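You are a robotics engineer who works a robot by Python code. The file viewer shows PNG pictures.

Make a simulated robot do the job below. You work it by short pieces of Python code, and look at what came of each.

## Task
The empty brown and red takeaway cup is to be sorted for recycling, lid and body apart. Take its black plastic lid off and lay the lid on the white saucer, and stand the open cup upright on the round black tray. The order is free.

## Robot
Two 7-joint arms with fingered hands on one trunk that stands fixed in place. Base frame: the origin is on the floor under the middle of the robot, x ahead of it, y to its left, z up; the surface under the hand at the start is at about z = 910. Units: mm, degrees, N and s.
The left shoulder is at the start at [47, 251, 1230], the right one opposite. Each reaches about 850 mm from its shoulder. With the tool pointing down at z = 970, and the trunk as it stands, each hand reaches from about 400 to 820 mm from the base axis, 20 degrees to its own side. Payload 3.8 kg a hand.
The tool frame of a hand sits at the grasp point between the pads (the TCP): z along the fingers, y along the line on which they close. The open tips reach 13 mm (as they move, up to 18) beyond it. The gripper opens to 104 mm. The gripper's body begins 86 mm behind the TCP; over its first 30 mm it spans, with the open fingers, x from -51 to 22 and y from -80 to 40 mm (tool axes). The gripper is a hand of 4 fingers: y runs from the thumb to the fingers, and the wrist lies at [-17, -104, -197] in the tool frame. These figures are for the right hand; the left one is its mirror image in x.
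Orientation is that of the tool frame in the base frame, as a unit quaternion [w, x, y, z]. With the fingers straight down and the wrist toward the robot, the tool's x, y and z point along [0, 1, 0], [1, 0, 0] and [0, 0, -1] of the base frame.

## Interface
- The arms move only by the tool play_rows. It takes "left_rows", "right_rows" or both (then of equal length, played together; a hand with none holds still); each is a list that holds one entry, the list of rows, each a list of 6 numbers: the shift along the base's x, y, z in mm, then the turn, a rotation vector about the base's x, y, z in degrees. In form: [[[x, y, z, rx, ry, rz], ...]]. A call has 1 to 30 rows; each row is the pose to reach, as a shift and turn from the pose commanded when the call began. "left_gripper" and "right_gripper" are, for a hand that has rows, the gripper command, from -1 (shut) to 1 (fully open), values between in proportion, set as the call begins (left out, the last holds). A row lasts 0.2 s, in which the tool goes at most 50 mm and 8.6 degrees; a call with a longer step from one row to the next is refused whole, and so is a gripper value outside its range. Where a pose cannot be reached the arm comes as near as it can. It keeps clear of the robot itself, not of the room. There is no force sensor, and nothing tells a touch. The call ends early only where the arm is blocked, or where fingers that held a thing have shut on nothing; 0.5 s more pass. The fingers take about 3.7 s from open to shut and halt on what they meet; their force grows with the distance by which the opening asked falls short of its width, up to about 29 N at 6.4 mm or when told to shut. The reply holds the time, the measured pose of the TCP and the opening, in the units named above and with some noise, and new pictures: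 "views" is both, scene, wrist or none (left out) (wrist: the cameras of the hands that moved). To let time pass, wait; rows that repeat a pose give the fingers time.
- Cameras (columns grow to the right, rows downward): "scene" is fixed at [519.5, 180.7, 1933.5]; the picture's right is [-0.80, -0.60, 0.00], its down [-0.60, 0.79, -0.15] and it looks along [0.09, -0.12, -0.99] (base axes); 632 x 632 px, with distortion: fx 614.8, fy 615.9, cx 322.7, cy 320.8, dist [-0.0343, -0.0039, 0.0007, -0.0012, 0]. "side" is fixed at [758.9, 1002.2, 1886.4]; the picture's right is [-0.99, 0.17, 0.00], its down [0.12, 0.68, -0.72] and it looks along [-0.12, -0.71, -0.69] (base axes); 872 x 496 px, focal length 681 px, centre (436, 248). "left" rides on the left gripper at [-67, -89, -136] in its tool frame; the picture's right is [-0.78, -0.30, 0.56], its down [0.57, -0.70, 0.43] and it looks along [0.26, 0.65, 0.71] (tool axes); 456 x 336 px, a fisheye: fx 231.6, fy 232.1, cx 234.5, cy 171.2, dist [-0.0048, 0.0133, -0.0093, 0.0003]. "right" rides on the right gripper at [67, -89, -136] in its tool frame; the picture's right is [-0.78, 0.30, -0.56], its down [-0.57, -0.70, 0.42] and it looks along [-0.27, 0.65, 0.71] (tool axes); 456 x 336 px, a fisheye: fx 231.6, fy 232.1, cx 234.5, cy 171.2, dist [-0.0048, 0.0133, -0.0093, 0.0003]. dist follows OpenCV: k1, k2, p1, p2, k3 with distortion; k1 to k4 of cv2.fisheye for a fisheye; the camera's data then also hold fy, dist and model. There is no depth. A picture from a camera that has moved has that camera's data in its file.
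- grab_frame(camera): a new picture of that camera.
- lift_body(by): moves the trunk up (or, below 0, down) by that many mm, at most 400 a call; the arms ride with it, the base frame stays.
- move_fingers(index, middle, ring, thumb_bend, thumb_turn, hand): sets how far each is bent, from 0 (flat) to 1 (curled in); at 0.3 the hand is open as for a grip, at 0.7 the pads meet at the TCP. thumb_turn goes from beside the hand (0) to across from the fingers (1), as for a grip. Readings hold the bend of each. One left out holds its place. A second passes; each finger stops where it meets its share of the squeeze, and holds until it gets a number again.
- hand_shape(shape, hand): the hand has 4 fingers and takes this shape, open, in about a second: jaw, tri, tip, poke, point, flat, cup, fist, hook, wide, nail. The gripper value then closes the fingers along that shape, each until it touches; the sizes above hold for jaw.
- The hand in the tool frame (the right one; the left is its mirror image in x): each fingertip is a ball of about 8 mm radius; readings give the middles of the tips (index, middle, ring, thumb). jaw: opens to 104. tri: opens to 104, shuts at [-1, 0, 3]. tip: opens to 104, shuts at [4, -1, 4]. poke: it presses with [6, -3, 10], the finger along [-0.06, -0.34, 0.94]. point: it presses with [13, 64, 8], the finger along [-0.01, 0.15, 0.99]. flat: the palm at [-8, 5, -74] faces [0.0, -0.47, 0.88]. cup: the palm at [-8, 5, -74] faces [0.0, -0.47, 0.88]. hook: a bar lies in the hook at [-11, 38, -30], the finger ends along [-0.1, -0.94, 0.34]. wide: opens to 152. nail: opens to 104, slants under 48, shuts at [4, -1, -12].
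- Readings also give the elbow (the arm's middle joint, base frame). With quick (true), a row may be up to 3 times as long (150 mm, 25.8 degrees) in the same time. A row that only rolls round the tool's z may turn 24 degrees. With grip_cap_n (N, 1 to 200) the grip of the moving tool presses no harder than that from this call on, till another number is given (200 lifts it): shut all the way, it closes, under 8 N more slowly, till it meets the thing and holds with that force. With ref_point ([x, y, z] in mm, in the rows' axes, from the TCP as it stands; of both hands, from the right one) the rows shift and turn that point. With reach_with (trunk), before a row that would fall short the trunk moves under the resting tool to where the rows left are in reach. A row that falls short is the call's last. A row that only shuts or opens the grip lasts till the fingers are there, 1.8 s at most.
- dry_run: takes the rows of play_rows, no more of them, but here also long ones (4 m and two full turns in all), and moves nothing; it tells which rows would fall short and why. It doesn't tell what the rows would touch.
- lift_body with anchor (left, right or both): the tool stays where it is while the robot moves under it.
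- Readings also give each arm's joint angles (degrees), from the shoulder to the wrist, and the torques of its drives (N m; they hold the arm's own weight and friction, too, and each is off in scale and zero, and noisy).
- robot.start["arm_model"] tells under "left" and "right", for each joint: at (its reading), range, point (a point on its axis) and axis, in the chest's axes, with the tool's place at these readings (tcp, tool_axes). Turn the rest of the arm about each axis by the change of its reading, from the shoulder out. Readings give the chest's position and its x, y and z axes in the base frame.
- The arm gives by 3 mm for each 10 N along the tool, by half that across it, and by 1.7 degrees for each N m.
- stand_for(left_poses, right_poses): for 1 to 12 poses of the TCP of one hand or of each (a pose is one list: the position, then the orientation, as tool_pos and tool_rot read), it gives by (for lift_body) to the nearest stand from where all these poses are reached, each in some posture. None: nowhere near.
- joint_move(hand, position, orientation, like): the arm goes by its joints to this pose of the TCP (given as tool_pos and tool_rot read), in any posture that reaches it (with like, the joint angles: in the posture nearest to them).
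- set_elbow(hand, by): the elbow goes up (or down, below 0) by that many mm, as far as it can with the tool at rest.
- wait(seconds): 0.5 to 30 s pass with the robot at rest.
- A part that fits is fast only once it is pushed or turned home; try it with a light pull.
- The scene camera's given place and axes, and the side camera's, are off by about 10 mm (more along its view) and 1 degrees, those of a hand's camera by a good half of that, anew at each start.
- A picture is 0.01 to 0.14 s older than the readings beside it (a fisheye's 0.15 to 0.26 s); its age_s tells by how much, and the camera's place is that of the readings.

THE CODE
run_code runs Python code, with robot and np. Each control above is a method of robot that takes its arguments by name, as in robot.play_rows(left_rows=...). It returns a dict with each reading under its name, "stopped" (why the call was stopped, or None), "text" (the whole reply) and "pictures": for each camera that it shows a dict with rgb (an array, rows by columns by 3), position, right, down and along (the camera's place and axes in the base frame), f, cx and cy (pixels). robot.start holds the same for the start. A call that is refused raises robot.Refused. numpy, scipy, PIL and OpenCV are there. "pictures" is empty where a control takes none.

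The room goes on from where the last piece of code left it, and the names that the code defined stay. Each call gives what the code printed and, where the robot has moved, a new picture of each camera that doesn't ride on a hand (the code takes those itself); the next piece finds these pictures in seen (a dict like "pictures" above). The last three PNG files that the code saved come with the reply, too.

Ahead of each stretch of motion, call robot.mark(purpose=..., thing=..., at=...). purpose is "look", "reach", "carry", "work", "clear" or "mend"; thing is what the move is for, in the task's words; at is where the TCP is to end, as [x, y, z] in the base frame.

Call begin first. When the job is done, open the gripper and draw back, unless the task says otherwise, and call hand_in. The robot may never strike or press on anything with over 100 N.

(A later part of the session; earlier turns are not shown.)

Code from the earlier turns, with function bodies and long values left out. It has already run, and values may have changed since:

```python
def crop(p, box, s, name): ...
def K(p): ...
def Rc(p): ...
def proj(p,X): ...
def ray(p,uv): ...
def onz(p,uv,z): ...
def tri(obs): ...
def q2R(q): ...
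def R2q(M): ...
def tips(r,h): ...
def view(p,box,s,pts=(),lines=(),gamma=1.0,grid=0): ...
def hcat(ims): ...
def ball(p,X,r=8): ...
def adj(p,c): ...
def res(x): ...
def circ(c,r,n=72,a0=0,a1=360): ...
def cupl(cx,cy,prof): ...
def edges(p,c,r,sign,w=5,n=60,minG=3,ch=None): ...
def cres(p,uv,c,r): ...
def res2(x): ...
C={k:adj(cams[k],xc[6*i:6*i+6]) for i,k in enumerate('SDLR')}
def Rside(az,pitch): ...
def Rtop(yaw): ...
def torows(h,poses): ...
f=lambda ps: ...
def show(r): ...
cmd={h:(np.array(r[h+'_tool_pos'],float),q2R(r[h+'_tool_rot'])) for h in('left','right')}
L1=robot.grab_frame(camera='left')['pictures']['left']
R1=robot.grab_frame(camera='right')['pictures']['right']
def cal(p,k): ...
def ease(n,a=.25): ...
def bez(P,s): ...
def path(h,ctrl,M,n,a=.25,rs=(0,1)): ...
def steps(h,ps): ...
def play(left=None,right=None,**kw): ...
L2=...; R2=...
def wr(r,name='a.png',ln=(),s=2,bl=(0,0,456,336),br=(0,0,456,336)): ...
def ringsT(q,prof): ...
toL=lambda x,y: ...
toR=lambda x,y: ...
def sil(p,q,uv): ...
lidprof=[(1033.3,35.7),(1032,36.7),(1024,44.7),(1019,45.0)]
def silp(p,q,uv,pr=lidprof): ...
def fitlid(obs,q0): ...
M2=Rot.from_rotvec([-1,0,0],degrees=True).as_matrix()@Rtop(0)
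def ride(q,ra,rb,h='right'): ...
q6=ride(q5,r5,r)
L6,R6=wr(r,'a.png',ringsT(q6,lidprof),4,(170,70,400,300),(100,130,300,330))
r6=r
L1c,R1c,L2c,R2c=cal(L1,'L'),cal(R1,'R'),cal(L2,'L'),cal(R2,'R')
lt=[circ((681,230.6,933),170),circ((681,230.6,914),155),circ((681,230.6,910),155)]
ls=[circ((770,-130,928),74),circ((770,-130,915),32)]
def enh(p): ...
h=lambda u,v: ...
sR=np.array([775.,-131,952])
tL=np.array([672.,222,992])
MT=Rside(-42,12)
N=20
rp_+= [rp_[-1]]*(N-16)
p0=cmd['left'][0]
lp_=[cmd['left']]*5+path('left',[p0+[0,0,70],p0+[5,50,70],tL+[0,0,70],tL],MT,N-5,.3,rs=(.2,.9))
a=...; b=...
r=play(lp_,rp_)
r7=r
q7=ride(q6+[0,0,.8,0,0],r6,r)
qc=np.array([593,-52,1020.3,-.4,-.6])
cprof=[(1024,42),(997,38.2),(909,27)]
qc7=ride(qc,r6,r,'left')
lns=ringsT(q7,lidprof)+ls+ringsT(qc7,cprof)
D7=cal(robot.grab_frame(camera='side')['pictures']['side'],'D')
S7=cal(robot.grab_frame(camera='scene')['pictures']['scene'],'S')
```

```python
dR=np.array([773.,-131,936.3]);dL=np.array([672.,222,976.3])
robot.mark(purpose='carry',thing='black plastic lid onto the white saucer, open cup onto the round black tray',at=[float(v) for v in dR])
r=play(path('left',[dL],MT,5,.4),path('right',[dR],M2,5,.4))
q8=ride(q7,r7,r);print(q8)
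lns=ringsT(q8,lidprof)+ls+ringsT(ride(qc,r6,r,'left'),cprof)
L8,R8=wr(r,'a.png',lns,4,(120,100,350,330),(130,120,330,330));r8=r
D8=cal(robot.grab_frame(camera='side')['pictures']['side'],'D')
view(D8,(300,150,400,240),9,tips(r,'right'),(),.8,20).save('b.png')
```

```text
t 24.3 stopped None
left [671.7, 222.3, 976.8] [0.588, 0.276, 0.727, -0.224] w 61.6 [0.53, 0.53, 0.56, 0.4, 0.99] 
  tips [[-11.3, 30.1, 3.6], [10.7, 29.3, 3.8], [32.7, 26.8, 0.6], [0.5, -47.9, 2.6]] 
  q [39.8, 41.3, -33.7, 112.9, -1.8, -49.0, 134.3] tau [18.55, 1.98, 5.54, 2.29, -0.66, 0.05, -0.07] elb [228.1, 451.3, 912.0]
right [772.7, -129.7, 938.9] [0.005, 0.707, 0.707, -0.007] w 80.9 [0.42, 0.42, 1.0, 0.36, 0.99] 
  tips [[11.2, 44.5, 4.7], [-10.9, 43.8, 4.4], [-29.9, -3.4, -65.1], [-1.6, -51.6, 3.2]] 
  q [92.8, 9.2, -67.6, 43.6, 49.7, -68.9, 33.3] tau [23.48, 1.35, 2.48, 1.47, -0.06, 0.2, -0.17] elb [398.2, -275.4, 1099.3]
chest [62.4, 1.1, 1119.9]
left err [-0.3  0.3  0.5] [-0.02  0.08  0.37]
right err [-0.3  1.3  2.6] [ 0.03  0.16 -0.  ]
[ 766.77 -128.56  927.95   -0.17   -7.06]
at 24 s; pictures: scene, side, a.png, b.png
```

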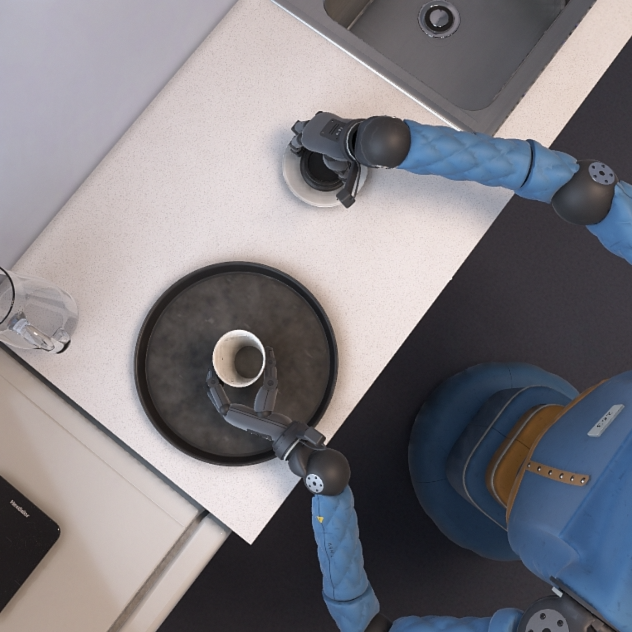

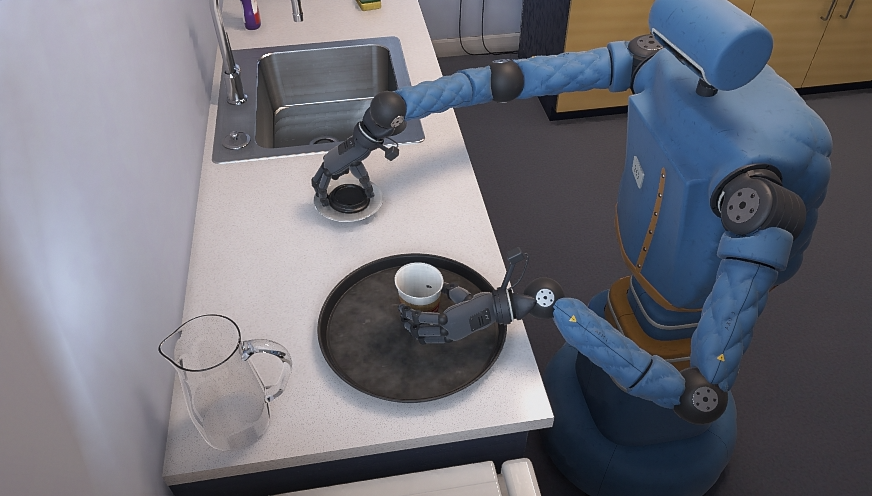

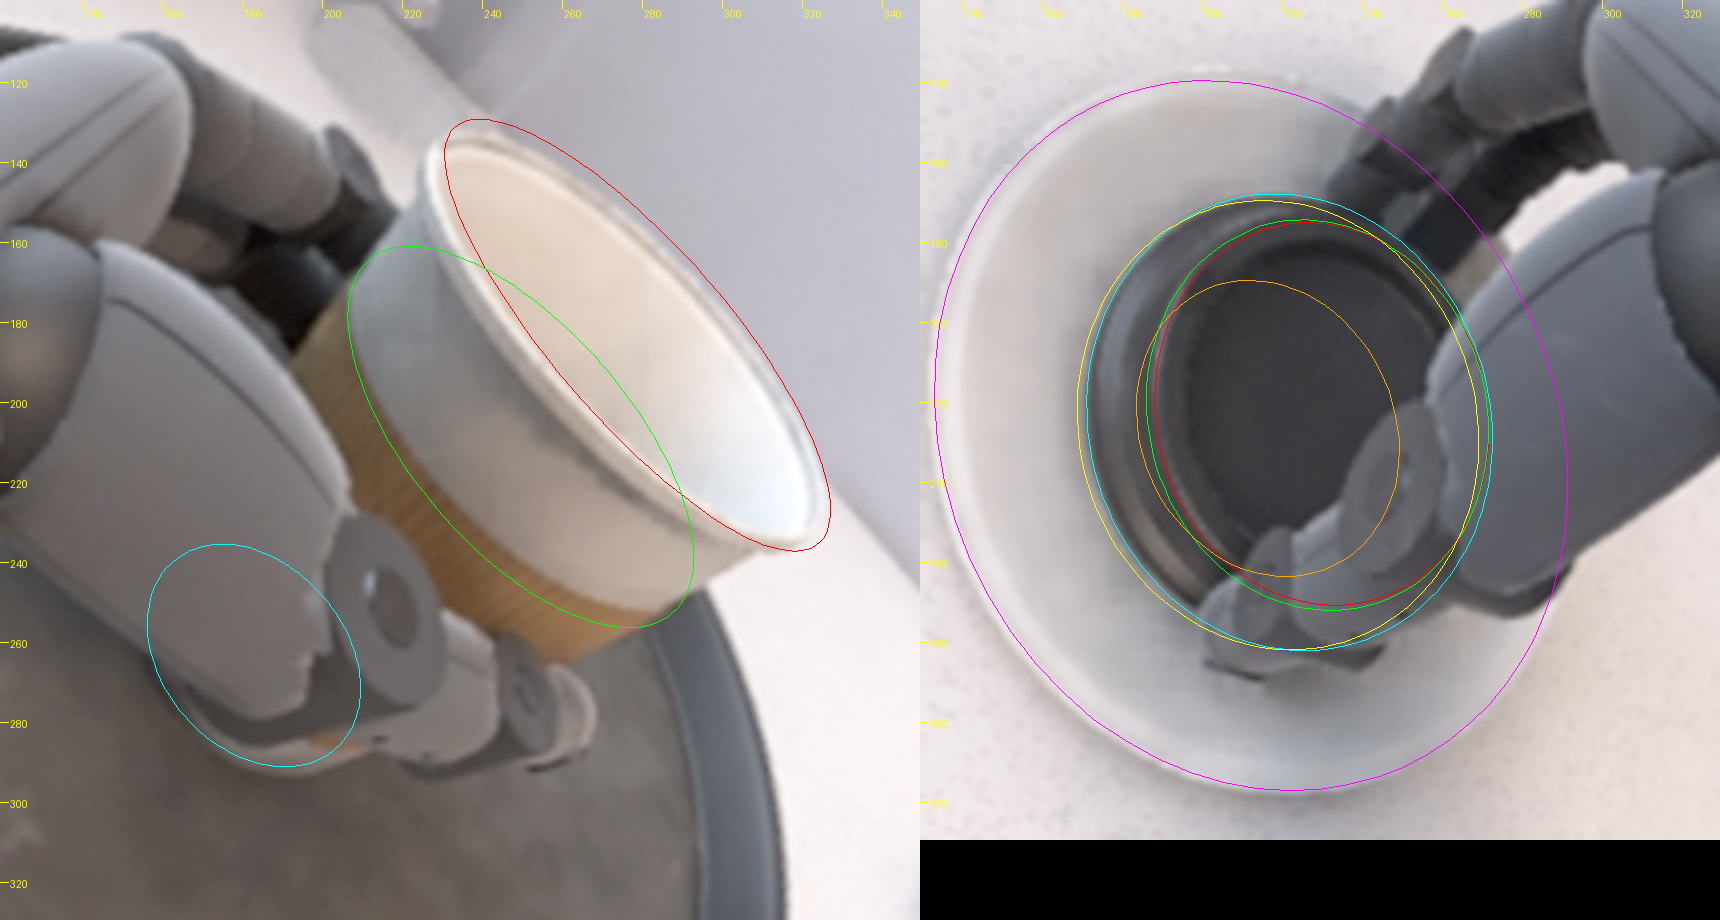

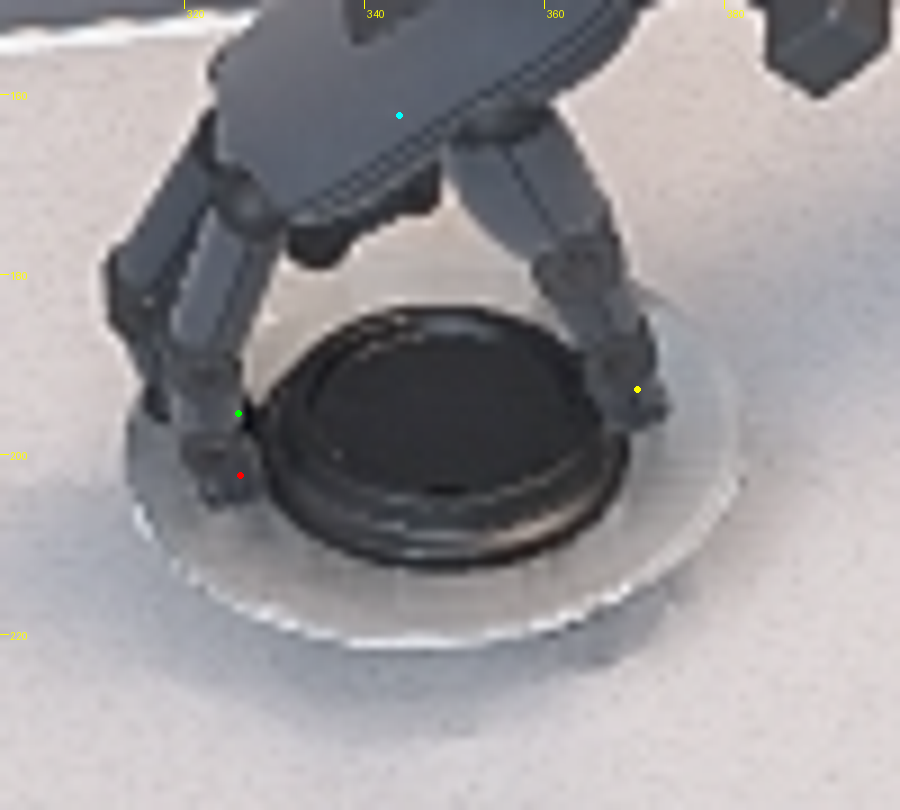

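```python
robot.mark(purpose='clear',thing='black plastic lid and open cup',at=[float(v) for v in dR])
r=play([(dL,MT)],[(dR,M2)],left_gripper=1.0,right_gripper=0.78)
L9,R9=wr(r,'a.png',(),4,(120,100,350,330),(130,120,330,330))
```

```text
t 29.7 stopped None
left [672.0, 222.2, 976.4] [0.588, 0.276, 0.727, -0.224] w 94.7 [0.31, 0.3, 0.3, 0.35, 0.98] 
  tips [[-11.9, 59.3, 1.8], [11.6, 59.6, 3.9], [35.2, 59.8, 0.5], [-0.2, -61.1, 1.1]] 
  q [39.8, 41.3, -33.7, 112.9, -1.8, -49.0, 134.3] tau [18.37, 2.29, 6.15, 2.93, -0.82, 0.23, 0.01] elb [228.1, 451.3, 912.0]
right [774.6, -129.9, 937.2] [0.005, 0.708, 0.707, -0.004] w 85.9 [0.38, 0.38, 1.0, 0.36, 0.98] 
  tips [[10.6, 49.6, 3.2], [-10.8, 49.1, 3.6], [-29.9, -3.4, -65.1], [0.7, -52.6, 3.1]] 
  q [92.6, 9.4, -67.8, 44.2, 49.4, -68.7, 33.8] tau [25.01, 1.13, 2.83, 3.05, -0.12, 0.61, -0.07] elb [395.9, -277.1, 1092.5]
chest [62.8, 1.0, 1119.8]
left err [0.  0.2 0.1] [-0.02  0.08  0.37]
right err [1.6 1.1 0.9] [ 0.27 -0.08 -0.08]
at 30 s; pictures: scene, side, a.png
```

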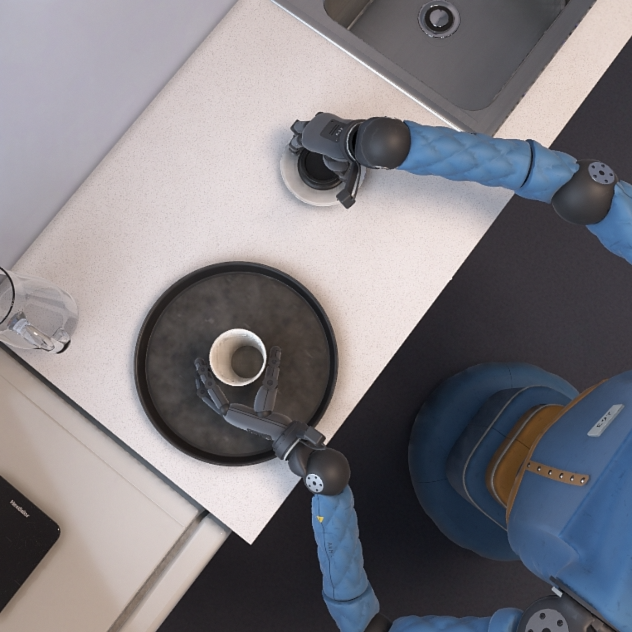

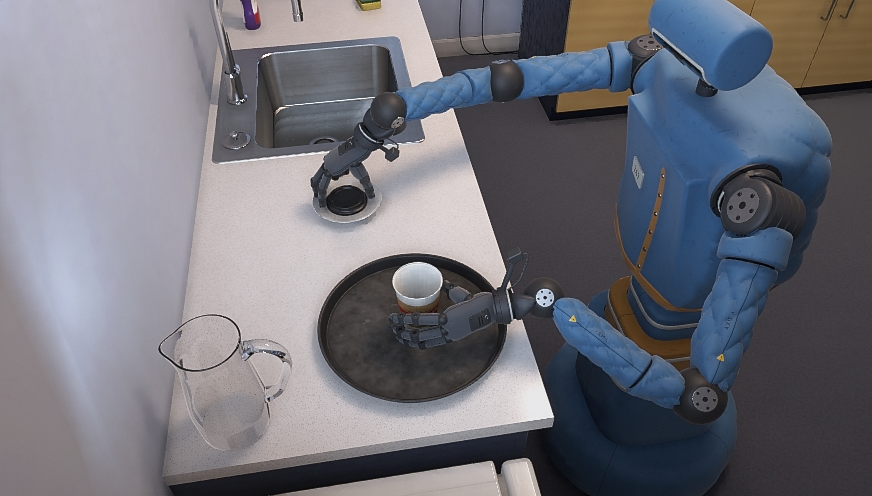

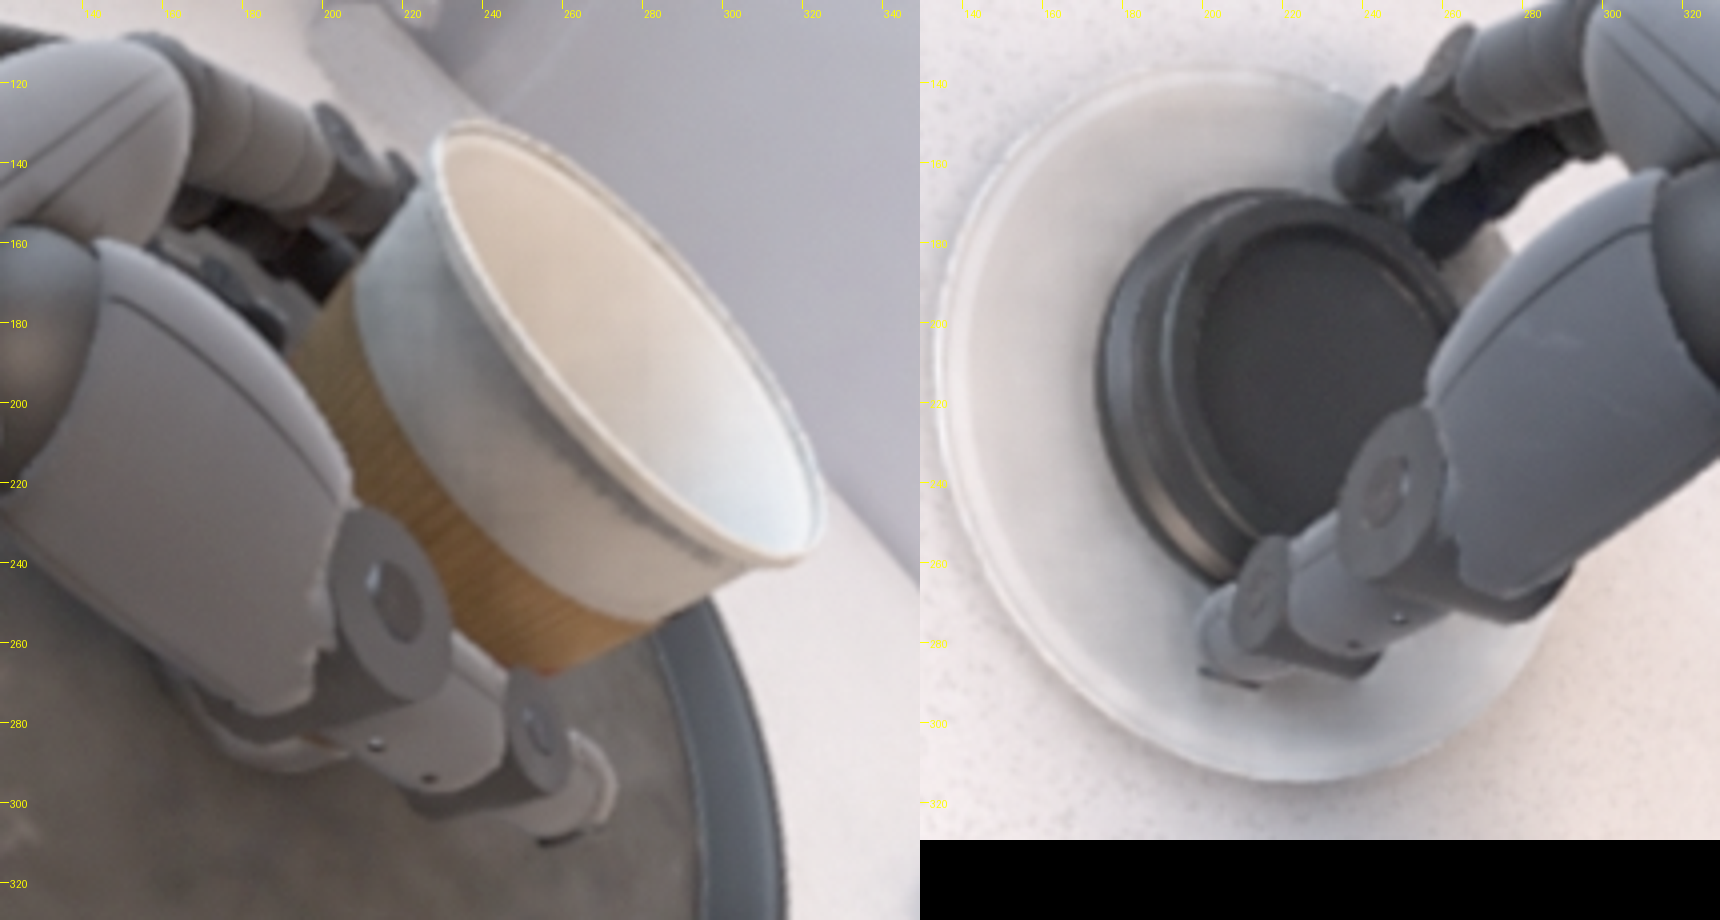

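```python
zb=-MT[:,2];yb=MT[:,1]
eL=dL+zb*125-yb*5+[0,0,55];eR=np.array([700.,-170,1065])
lp_=path('left',[dL+zb*45-yb*6,dL+zb*100-yb*6+[0,0,5],eL],MT,10,.3)
rp_=path('right',[dR+[-3,0,75],dR+[-25,-10,120],eR],Rtop(0),10,.2)
print(rp_[0][0],rp_[1][0],steps('left',lp_),steps('right',rp_))
d=robot.dry_run(left_rows=torows('left',lp_),right_rows=torows('right',rp_))['text'];print(d)
if d.startswith('every'):
    robot.mark(purpose='clear',thing='black plastic lid and open cup',at=[float(v) for v in eR])
    r=play(lp_,rp_,right_gripper=1.0)
    Df=cal(robot.grab_frame(camera='side')['pictures']['side'],'D');Sf=cal(robot.grab_frame(camera='scene')['pictures']['scene'],'S')
    hcat([view(Df,(300,150,520,410),4),view(Sf,(120,110,400,470),3)]).save('b.png')
    wr(r,'a.png')
```

```text
[ 772.76 -131.02  941.56] [ 770.96 -131.49  963.07] (np.float64(22.331963785567908), np.float64(3.9669150269300006e-15)) (np.float64(24.178218572826694), np.float64(0.12500000000000006))
every row is in reach
left fingertips at the last pose, as now bent (base frame): [[621.0, 341.0, 1069.0], [619.0, 344.0, 1046.0], [613.0, 350.0, 1023.0], [538.0, 254.0, 1057.0]]
right fingertips at the last pose, as now bent (base frame): [[750.0, -158.0, 1061.0], [750.0, -180.0, 1061.0], [697.0, -199.0, 1130.0], [648.0, -169.0, 1062.0]]
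t 35.3 stopped None
left [577.5, 301.0, 1057.3] [0.588, 0.276, 0.727, -0.224] w 94.7 [0.31, 0.3, 0.3, 0.35, 0.98] 
  tips [[-11.9, 59.3, 1.8], [11.6, 59.6, 3.9], [35.2, 59.8, 0.5], [-0.2, -61.1, 1.1]] 
  q [28.5, 69.2, -18.0, 133.4, 13.8, -50.5, 143.7] tau [12.57, 5.22, 7.03, 0.71, -0.96, 0.11, 0.0] elb [141.8, 549.2, 1010.4]
right [700.4, -168.9, 1065.6] [-0.001, 0.707, 0.707, 0.001] w 99.0 [0.31, 0.3, 0.95, 0.18, 0.98] 
  tips [[11.9, 57.6, 3.0], [-10.9, 58.6, 3.6], [-29.7, -7.6, -54.1], [0.4, -59.9, 0.6]] 
  q [100.2, 24.2, -63.5, 71.4, 56.4, -88.1, 40.2] tau [23.56, 0.85, 4.66, 1.31, -0.36, 0.67, -0.14] elb [383.3, -356.3, 1138.6]
chest [61.8, 1.8, 1119.5]
left err [-0.29  0.9   0.01] [-0.02  0.08  0.37]
right err [0.4 1.1 0.6] [0.16 0.   0.  ]
at 37 s; pictures: scene, side, b.png, a.png
```

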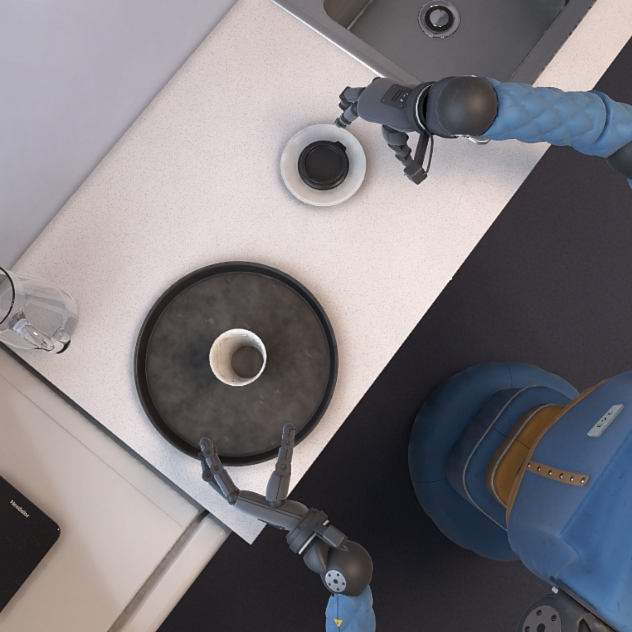

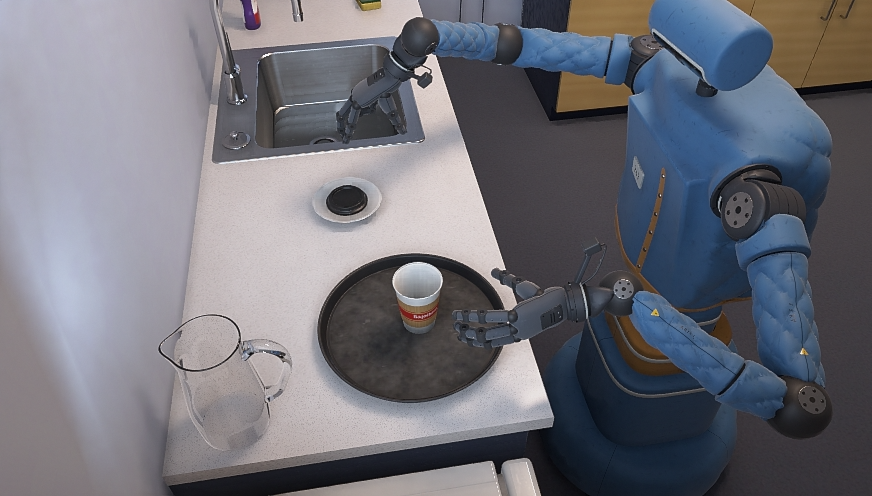

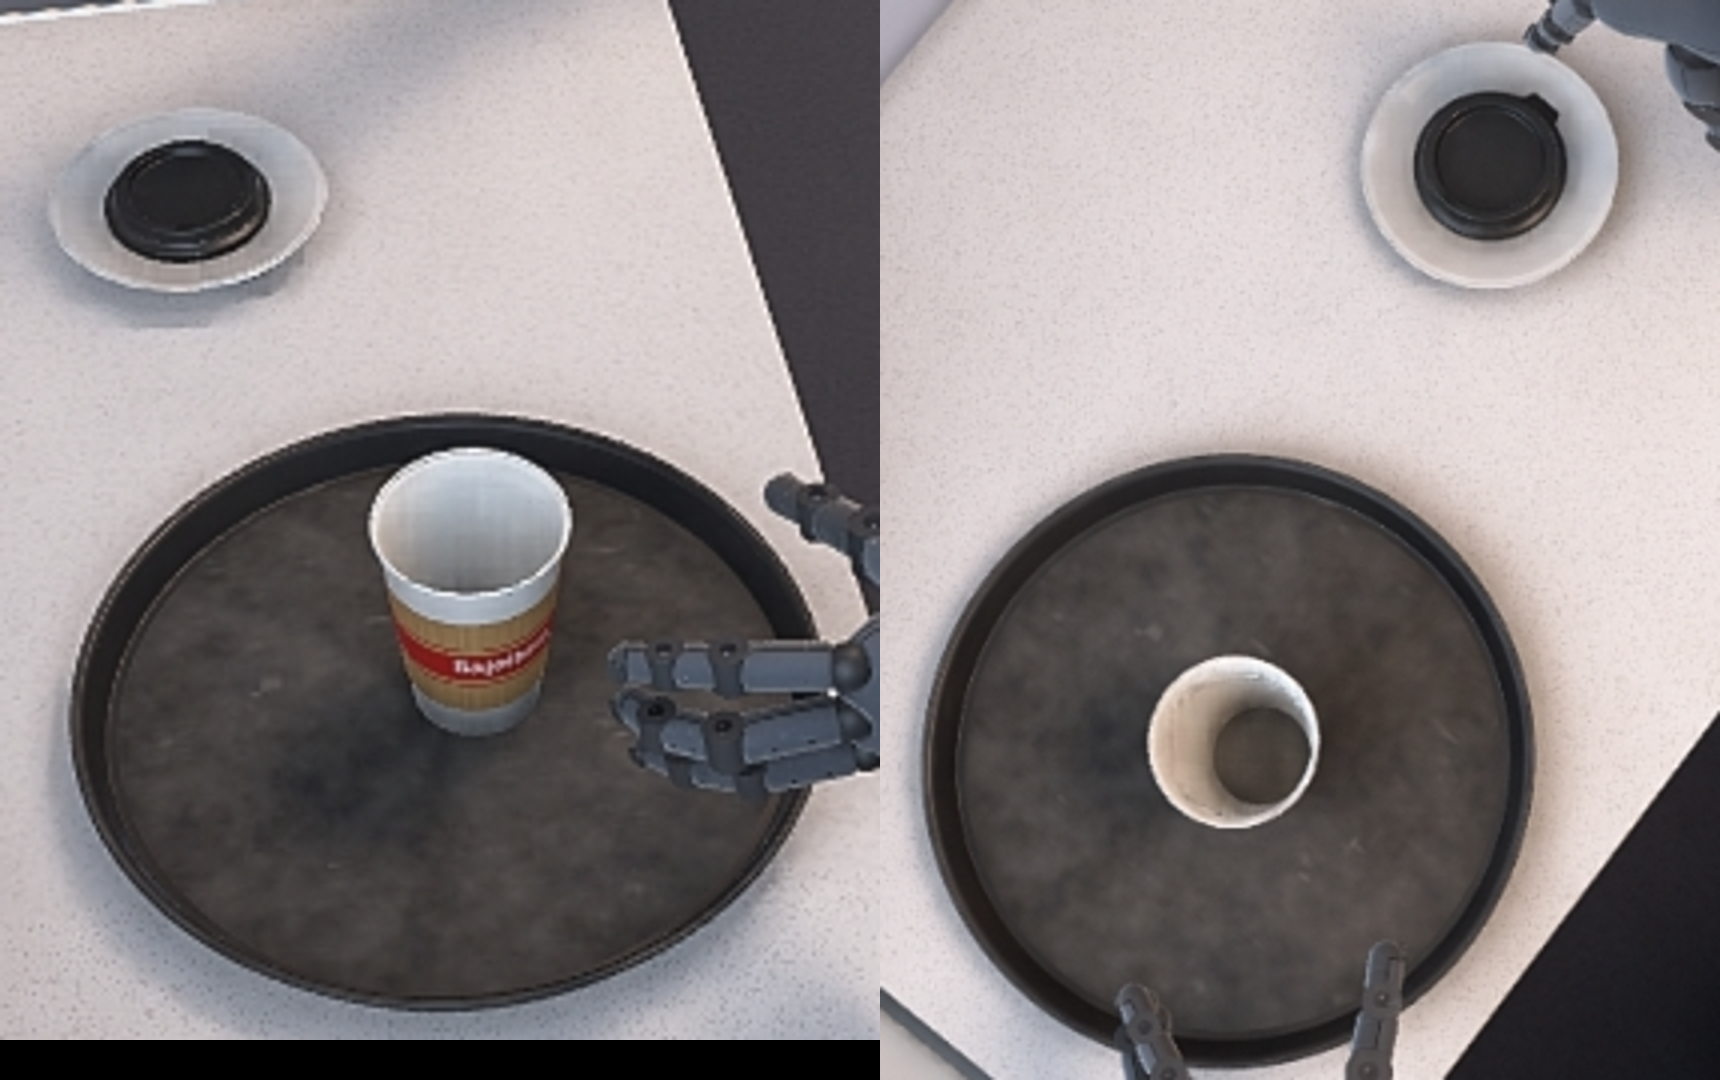

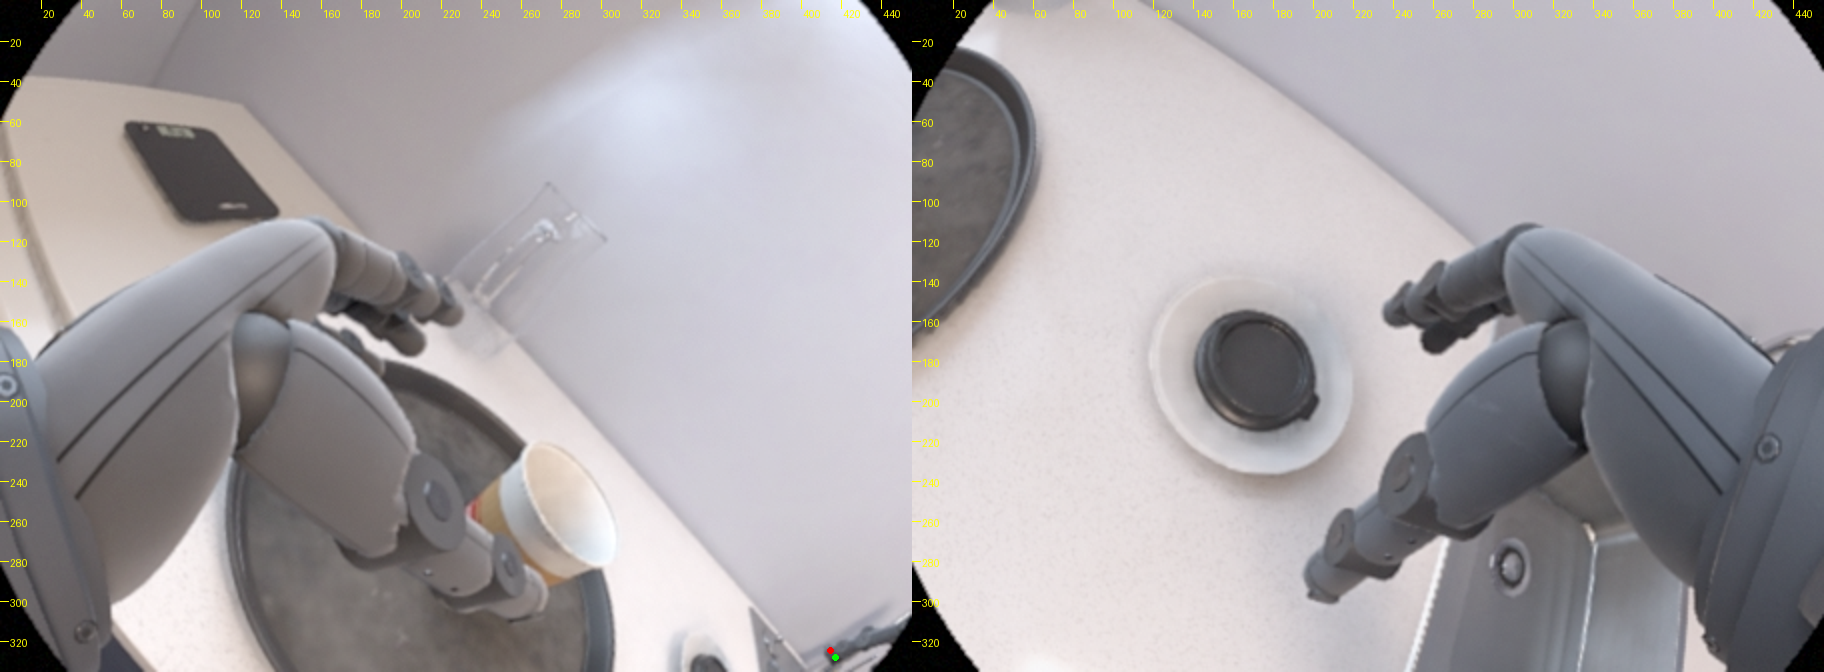

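Request:
hand_in()

```text
Handed in.
```

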